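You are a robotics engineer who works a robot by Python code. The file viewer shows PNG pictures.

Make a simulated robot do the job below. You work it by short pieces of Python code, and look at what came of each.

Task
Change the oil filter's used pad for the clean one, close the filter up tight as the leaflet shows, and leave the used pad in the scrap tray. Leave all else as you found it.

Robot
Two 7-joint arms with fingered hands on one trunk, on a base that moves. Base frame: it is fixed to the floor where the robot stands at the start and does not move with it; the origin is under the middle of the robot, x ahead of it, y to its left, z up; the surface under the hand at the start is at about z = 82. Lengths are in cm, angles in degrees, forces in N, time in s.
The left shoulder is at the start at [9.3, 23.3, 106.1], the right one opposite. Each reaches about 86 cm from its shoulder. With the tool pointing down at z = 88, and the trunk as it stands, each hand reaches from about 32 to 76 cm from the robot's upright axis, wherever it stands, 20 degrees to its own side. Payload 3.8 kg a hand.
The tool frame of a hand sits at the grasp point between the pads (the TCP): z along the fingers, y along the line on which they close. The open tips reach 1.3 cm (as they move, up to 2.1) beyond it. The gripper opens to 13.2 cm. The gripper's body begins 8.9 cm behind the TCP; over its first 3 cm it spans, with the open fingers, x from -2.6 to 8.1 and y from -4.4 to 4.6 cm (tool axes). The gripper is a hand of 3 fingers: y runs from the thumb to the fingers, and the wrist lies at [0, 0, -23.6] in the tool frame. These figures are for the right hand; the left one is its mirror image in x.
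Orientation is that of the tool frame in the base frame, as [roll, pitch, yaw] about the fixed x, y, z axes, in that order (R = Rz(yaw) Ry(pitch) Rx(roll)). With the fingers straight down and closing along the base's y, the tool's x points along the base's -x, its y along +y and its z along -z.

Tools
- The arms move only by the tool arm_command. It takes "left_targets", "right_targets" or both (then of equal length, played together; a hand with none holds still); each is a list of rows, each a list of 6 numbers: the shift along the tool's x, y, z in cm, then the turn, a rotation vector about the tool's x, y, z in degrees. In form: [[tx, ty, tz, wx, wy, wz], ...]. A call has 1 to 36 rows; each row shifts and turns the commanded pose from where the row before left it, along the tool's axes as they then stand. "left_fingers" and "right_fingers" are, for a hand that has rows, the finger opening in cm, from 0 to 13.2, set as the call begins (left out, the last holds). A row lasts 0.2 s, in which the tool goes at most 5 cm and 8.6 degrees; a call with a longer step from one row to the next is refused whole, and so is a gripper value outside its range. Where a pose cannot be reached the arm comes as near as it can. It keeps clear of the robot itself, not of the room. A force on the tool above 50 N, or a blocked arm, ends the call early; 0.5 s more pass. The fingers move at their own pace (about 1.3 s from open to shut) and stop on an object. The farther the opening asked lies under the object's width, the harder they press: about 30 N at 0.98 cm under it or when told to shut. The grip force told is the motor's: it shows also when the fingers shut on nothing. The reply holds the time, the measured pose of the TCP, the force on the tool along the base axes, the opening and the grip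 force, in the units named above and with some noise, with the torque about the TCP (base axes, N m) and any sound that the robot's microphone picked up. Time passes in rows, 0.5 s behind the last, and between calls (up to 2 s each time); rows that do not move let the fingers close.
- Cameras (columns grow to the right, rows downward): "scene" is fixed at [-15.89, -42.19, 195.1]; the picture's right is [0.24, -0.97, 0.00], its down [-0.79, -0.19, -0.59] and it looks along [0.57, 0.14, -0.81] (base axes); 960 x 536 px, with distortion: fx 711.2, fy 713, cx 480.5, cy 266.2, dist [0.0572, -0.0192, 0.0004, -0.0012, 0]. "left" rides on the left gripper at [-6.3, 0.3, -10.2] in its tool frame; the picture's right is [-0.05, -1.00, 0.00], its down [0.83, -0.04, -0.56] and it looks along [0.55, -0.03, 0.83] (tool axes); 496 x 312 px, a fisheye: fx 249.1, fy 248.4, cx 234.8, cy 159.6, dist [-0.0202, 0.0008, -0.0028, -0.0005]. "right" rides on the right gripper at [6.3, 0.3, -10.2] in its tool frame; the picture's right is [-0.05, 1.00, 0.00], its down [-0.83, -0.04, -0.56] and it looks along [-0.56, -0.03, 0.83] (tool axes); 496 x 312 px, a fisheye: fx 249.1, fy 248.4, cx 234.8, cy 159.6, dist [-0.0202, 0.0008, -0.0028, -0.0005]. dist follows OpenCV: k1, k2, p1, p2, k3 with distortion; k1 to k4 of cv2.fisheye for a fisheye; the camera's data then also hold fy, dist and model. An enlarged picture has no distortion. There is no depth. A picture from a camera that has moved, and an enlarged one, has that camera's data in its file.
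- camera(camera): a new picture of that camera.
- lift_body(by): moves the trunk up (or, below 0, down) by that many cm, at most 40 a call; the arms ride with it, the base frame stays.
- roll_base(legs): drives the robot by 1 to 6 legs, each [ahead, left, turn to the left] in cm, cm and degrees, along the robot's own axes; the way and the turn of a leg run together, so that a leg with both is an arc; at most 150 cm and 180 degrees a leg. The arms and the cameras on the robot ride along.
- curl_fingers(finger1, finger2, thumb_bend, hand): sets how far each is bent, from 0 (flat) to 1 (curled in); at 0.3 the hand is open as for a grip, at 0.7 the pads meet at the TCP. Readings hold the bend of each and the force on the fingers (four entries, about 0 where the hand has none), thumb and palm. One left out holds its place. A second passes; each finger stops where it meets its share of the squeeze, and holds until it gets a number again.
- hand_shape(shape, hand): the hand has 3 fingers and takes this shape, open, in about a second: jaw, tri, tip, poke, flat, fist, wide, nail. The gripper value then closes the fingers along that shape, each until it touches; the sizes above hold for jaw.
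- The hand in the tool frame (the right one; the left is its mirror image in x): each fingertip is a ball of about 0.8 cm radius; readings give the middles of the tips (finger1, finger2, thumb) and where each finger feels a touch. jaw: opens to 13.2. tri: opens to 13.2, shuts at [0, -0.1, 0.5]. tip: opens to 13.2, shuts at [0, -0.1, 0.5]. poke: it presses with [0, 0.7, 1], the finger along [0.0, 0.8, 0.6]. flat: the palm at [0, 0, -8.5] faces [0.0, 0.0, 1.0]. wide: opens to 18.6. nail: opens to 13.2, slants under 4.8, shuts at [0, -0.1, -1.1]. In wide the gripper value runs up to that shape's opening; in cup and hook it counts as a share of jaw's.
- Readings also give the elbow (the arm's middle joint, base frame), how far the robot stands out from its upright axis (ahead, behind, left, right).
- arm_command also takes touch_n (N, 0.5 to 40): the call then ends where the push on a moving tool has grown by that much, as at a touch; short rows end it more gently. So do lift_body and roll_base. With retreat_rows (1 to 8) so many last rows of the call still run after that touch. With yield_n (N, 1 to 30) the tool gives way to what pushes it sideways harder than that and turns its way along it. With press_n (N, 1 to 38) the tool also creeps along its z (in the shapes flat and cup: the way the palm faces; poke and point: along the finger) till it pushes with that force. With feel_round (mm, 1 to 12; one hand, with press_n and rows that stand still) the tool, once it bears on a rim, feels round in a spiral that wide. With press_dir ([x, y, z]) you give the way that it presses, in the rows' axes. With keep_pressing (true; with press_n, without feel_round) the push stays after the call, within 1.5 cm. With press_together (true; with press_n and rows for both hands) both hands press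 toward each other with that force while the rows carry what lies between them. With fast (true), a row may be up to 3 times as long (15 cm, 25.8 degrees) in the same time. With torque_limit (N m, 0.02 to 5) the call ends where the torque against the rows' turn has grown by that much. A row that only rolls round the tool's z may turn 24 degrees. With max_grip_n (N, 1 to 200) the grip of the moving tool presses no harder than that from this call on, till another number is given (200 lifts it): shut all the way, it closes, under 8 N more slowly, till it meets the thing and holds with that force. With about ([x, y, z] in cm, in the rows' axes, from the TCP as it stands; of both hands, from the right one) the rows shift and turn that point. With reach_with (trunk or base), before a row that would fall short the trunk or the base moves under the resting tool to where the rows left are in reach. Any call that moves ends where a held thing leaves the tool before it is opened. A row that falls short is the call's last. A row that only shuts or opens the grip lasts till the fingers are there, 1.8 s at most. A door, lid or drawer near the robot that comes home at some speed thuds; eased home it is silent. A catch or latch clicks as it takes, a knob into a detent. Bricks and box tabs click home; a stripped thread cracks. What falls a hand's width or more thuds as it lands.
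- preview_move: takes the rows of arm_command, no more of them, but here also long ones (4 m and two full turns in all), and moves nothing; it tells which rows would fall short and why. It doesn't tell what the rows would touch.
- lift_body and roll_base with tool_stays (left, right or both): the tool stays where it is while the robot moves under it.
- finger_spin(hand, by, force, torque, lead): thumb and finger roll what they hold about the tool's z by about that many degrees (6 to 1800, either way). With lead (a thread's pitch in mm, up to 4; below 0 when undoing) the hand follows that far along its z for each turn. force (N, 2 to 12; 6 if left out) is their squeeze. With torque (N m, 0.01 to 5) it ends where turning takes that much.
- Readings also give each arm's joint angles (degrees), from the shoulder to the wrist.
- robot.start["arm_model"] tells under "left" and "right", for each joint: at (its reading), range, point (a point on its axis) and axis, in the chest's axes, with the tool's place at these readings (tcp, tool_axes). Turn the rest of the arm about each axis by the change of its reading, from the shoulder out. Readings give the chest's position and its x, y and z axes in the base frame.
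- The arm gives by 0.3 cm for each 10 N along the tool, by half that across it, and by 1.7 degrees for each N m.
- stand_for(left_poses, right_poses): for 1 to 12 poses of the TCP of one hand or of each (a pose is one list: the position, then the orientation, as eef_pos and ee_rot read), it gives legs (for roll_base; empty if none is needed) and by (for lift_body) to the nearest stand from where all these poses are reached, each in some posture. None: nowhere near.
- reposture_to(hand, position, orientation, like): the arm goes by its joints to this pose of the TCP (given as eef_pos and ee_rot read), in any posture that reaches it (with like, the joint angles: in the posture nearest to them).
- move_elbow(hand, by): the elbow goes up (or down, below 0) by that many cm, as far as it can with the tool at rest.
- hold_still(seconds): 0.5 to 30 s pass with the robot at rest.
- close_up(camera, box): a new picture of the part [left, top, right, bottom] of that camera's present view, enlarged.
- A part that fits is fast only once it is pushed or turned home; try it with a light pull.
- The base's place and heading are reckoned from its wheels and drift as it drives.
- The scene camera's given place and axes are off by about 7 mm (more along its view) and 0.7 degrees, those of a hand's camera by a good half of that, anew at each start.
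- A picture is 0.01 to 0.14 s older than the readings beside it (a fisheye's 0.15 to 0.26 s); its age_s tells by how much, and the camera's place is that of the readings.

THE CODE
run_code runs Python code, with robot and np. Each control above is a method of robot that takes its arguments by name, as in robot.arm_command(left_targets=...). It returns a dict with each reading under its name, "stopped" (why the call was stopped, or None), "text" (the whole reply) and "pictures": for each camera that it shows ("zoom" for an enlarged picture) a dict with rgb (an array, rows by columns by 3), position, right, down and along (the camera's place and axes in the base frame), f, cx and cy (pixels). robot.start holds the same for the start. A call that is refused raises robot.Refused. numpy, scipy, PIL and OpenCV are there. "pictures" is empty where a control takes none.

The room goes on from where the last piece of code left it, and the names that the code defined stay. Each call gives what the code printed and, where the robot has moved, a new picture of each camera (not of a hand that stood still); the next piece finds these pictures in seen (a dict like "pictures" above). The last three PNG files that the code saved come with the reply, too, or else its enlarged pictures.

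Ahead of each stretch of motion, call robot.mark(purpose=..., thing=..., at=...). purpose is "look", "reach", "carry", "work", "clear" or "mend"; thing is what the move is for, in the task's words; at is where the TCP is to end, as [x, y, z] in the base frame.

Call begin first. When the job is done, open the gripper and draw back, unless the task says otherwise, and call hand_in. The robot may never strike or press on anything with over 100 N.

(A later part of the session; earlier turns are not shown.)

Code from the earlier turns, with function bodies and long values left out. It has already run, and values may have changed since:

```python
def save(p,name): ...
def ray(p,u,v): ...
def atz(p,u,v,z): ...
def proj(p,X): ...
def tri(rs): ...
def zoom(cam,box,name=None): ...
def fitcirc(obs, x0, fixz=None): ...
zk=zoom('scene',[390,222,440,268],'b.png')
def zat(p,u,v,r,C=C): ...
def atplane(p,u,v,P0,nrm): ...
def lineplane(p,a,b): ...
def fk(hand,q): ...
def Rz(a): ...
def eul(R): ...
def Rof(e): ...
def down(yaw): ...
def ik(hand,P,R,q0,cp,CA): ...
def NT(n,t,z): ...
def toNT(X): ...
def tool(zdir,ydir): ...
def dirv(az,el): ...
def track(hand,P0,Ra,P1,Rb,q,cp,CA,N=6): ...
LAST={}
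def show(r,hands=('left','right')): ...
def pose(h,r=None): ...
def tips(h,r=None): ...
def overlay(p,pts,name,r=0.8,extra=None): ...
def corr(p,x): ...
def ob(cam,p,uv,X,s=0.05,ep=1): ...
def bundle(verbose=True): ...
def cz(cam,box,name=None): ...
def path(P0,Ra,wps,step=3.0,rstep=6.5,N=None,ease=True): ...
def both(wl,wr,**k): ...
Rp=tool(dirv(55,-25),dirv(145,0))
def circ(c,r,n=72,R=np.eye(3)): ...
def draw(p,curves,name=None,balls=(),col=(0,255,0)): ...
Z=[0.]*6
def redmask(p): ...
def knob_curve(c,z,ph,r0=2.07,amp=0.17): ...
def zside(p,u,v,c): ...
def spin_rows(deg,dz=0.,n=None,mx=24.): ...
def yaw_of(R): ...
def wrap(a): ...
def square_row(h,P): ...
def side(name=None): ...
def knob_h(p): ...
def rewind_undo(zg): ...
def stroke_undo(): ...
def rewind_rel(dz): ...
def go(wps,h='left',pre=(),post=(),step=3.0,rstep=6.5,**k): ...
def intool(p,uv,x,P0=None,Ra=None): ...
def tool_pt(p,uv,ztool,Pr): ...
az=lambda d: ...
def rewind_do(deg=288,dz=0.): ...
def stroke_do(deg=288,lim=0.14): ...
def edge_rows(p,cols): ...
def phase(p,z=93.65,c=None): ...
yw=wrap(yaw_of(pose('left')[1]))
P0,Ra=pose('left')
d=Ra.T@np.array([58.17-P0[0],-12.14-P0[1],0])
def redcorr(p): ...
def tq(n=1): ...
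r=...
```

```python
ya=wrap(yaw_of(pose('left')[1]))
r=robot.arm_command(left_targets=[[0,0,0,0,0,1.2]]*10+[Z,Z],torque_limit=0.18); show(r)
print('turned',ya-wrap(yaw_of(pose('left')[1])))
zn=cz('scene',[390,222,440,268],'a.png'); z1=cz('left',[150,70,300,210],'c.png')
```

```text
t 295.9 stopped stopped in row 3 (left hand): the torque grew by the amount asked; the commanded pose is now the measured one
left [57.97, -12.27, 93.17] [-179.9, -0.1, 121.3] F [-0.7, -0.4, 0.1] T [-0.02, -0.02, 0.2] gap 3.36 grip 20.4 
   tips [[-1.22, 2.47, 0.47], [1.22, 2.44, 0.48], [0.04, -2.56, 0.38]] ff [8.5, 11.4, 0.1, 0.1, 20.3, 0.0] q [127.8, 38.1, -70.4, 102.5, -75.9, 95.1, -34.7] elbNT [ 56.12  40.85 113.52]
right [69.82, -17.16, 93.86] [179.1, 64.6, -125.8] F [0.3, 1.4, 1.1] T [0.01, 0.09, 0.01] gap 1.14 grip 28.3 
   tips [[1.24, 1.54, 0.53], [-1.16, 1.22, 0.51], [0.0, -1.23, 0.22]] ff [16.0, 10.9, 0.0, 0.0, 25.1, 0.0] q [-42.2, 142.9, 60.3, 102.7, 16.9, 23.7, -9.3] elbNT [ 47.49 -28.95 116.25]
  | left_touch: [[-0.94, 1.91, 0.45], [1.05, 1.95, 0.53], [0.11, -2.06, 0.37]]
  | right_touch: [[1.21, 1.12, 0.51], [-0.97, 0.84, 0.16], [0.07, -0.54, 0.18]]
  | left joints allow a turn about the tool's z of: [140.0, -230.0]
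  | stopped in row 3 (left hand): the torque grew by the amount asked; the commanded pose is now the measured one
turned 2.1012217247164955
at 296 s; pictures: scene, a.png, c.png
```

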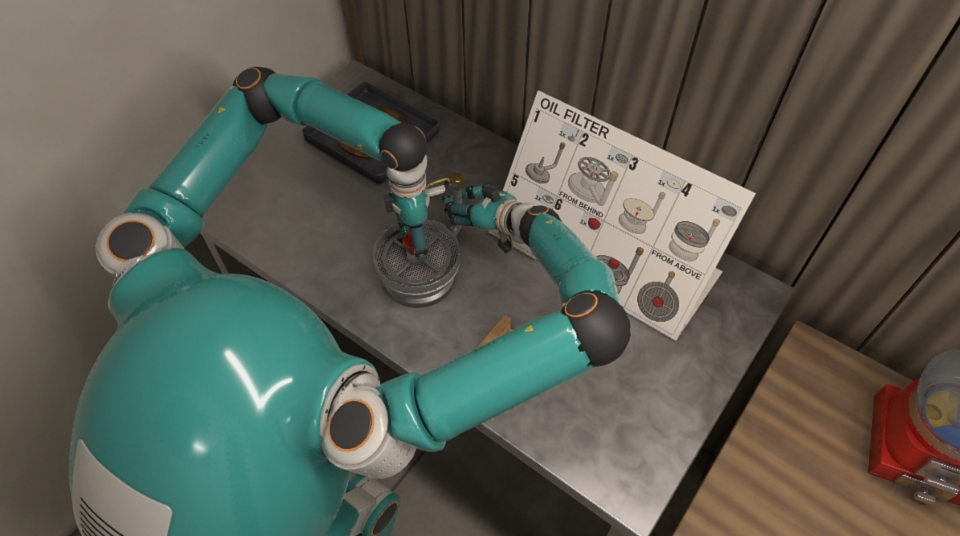

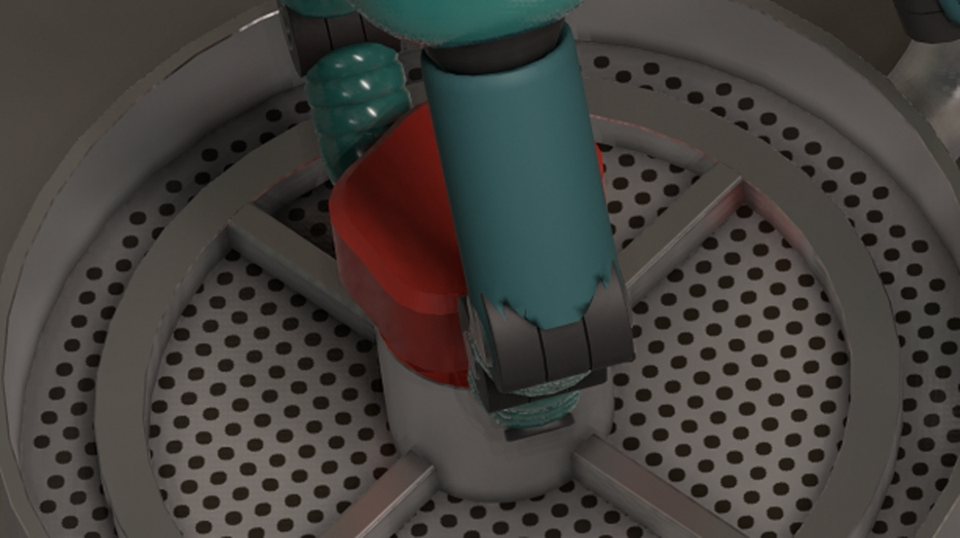

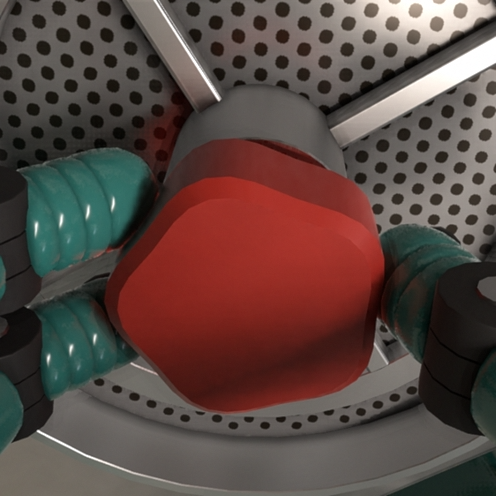

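```python
PL,RL=pose('left'); PR,RR=pose('right')
a,b=both([(PL+[0,0,7],RL),(NT(60,24,106),down(-35))],[(PR-7*Rp[:,2]*[1,1,0.5],Rp),(NT(65,-20,98),Rp)],step=2.8)
a=[Z,Z,Z]+a; b=[Z,Z,Z]+b
t=robot.preview_move(left_targets=a,right_targets=b)['text']; print(t)
if t.startswith('every'):
    robot.mark(purpose='clear',thing='oil filter',at=list(NT(60,24,106)))
    r=robot.arm_command(left_targets=a,right_targets=b,left_fingers=7,right_fingers=5); show(r)
    cz('scene',[345,165,505,315],'a.png'); cz('right',[275,40,400,150],'b.png'); cz('scene',[290,70,480,200],'c.png')
```

```text
every row is in reach
left fingertips at the last pose, as now bent (base frame): [[67.1, 0.5, 105.6], [65.2, 1.9, 105.6], [63.3, -2.9, 105.7]]
right fingertips at the last pose, as now bent (base frame): [[51.1, -42.5, 96.5], [52.0, -41.9, 98.7], [53.5, -43.9, 97.7]]
t 300.8 stopped None
left [64.94, -0.82, 106.04] [179.8, -0.2, 144.5] F [-0.4, 0.2, -0.1] T [0.0, 0.0, -0.02] gap 6.95 grip 0.1 
   tips [[-1.22, 4.29, 0.52], [1.15, 4.32, 0.45], [0.02, -4.36, 0.4]] ff [0.0, 0.0, 0.0, 0.0, 0.0, 0.0] q [140.4, 60.4, -71.7, 101.0, -60.5, 104.0, -28.9] elbNT [ 49.97  50.7  120.99]
right [52.43, -43.31, 97.92] [-179.9, 65.2, -125.0] F [0.5, 0.6, -0.3] T [-0.02, 0.0, 0.01] gap 5.03 grip 0.1 
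   tips [[1.23, 3.32, 0.44], [-1.14, 3.27, 0.49], [0.07, -3.46, 0.39]] ff [0.0, 0.0, 0.0, 0.0, 0.0, 0.0] q [-24.2, 103.2, 45.4, 91.7, -11.0, 68.2, 0.7] elbNT [ 30.65 -42.18 111.24]
  | left joints allow a turn about the tool's z of: [150.0, -210.0]
  | right joints allow a turn about the tool's z of: [170.0, -220.0]
at 301 s; pictures: scene, right, left, a.png, b.png, c.png
```

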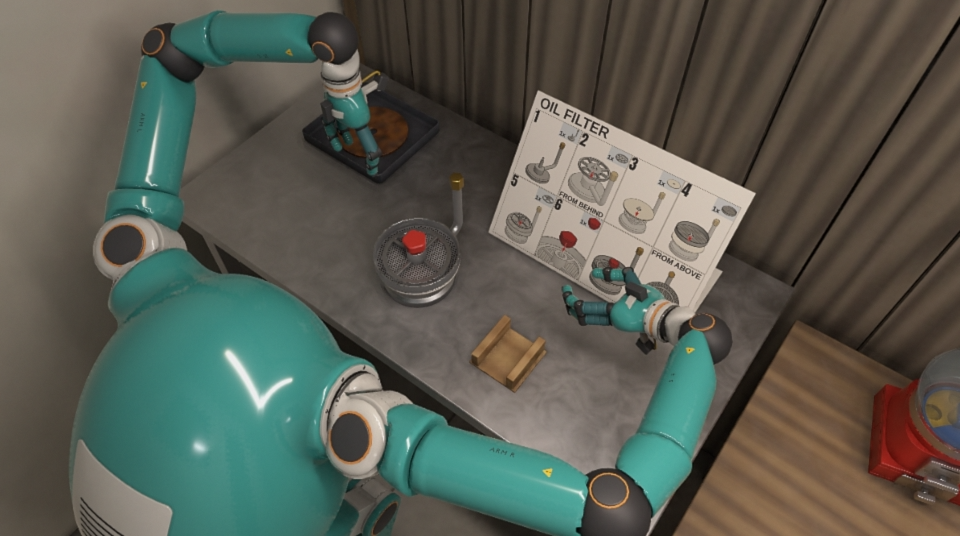

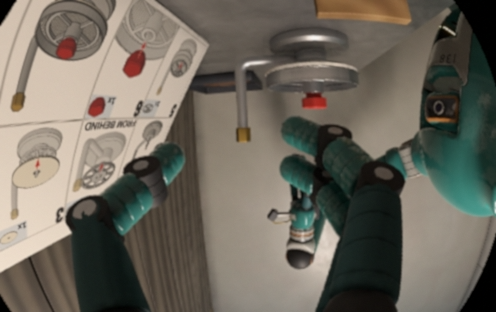

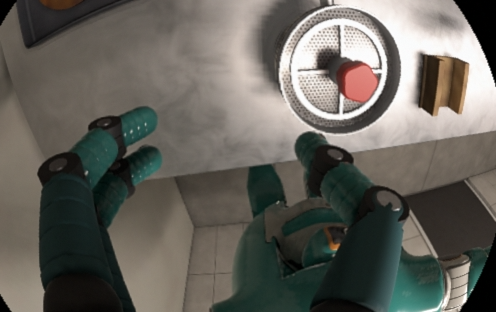

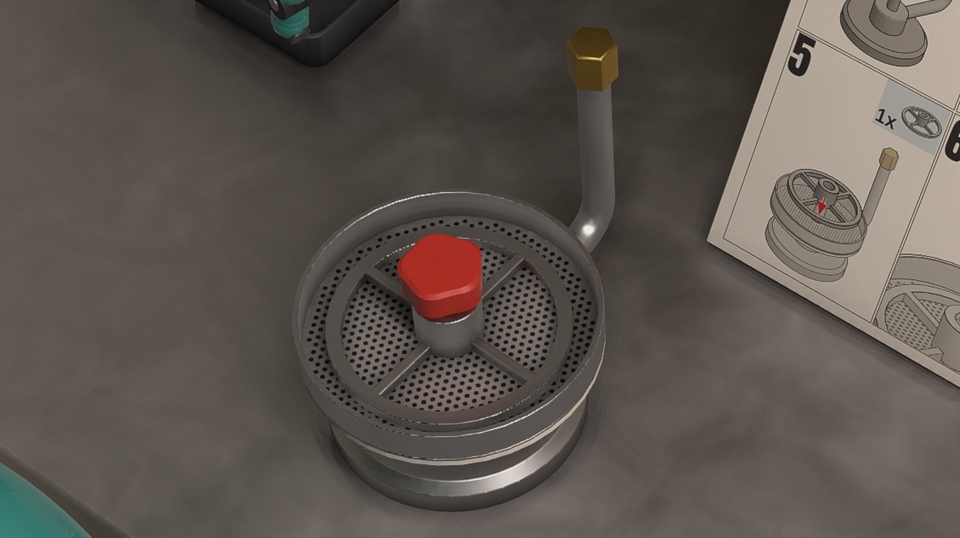

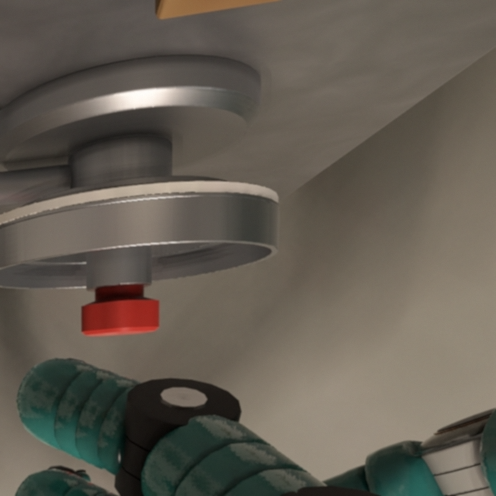

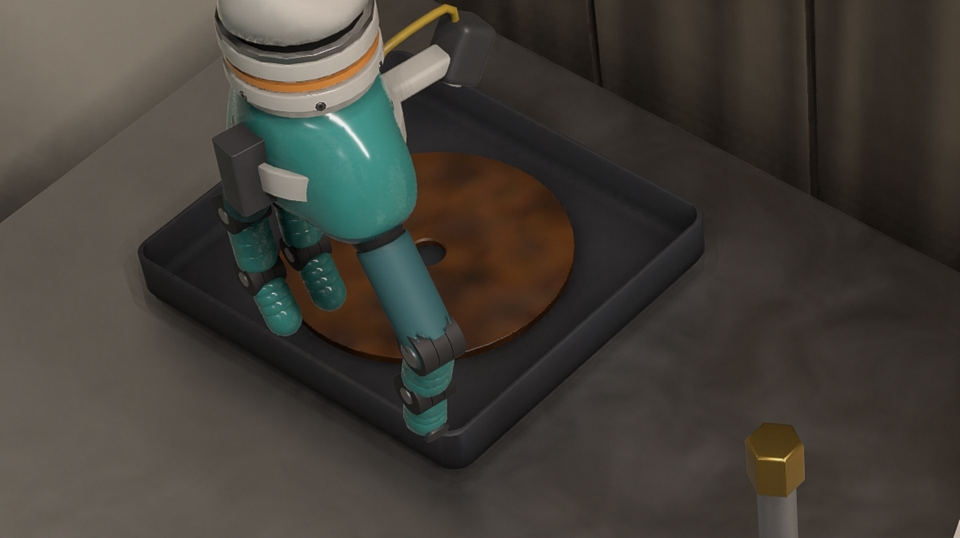

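Request:
hand_in()

```text
Handed in.
```

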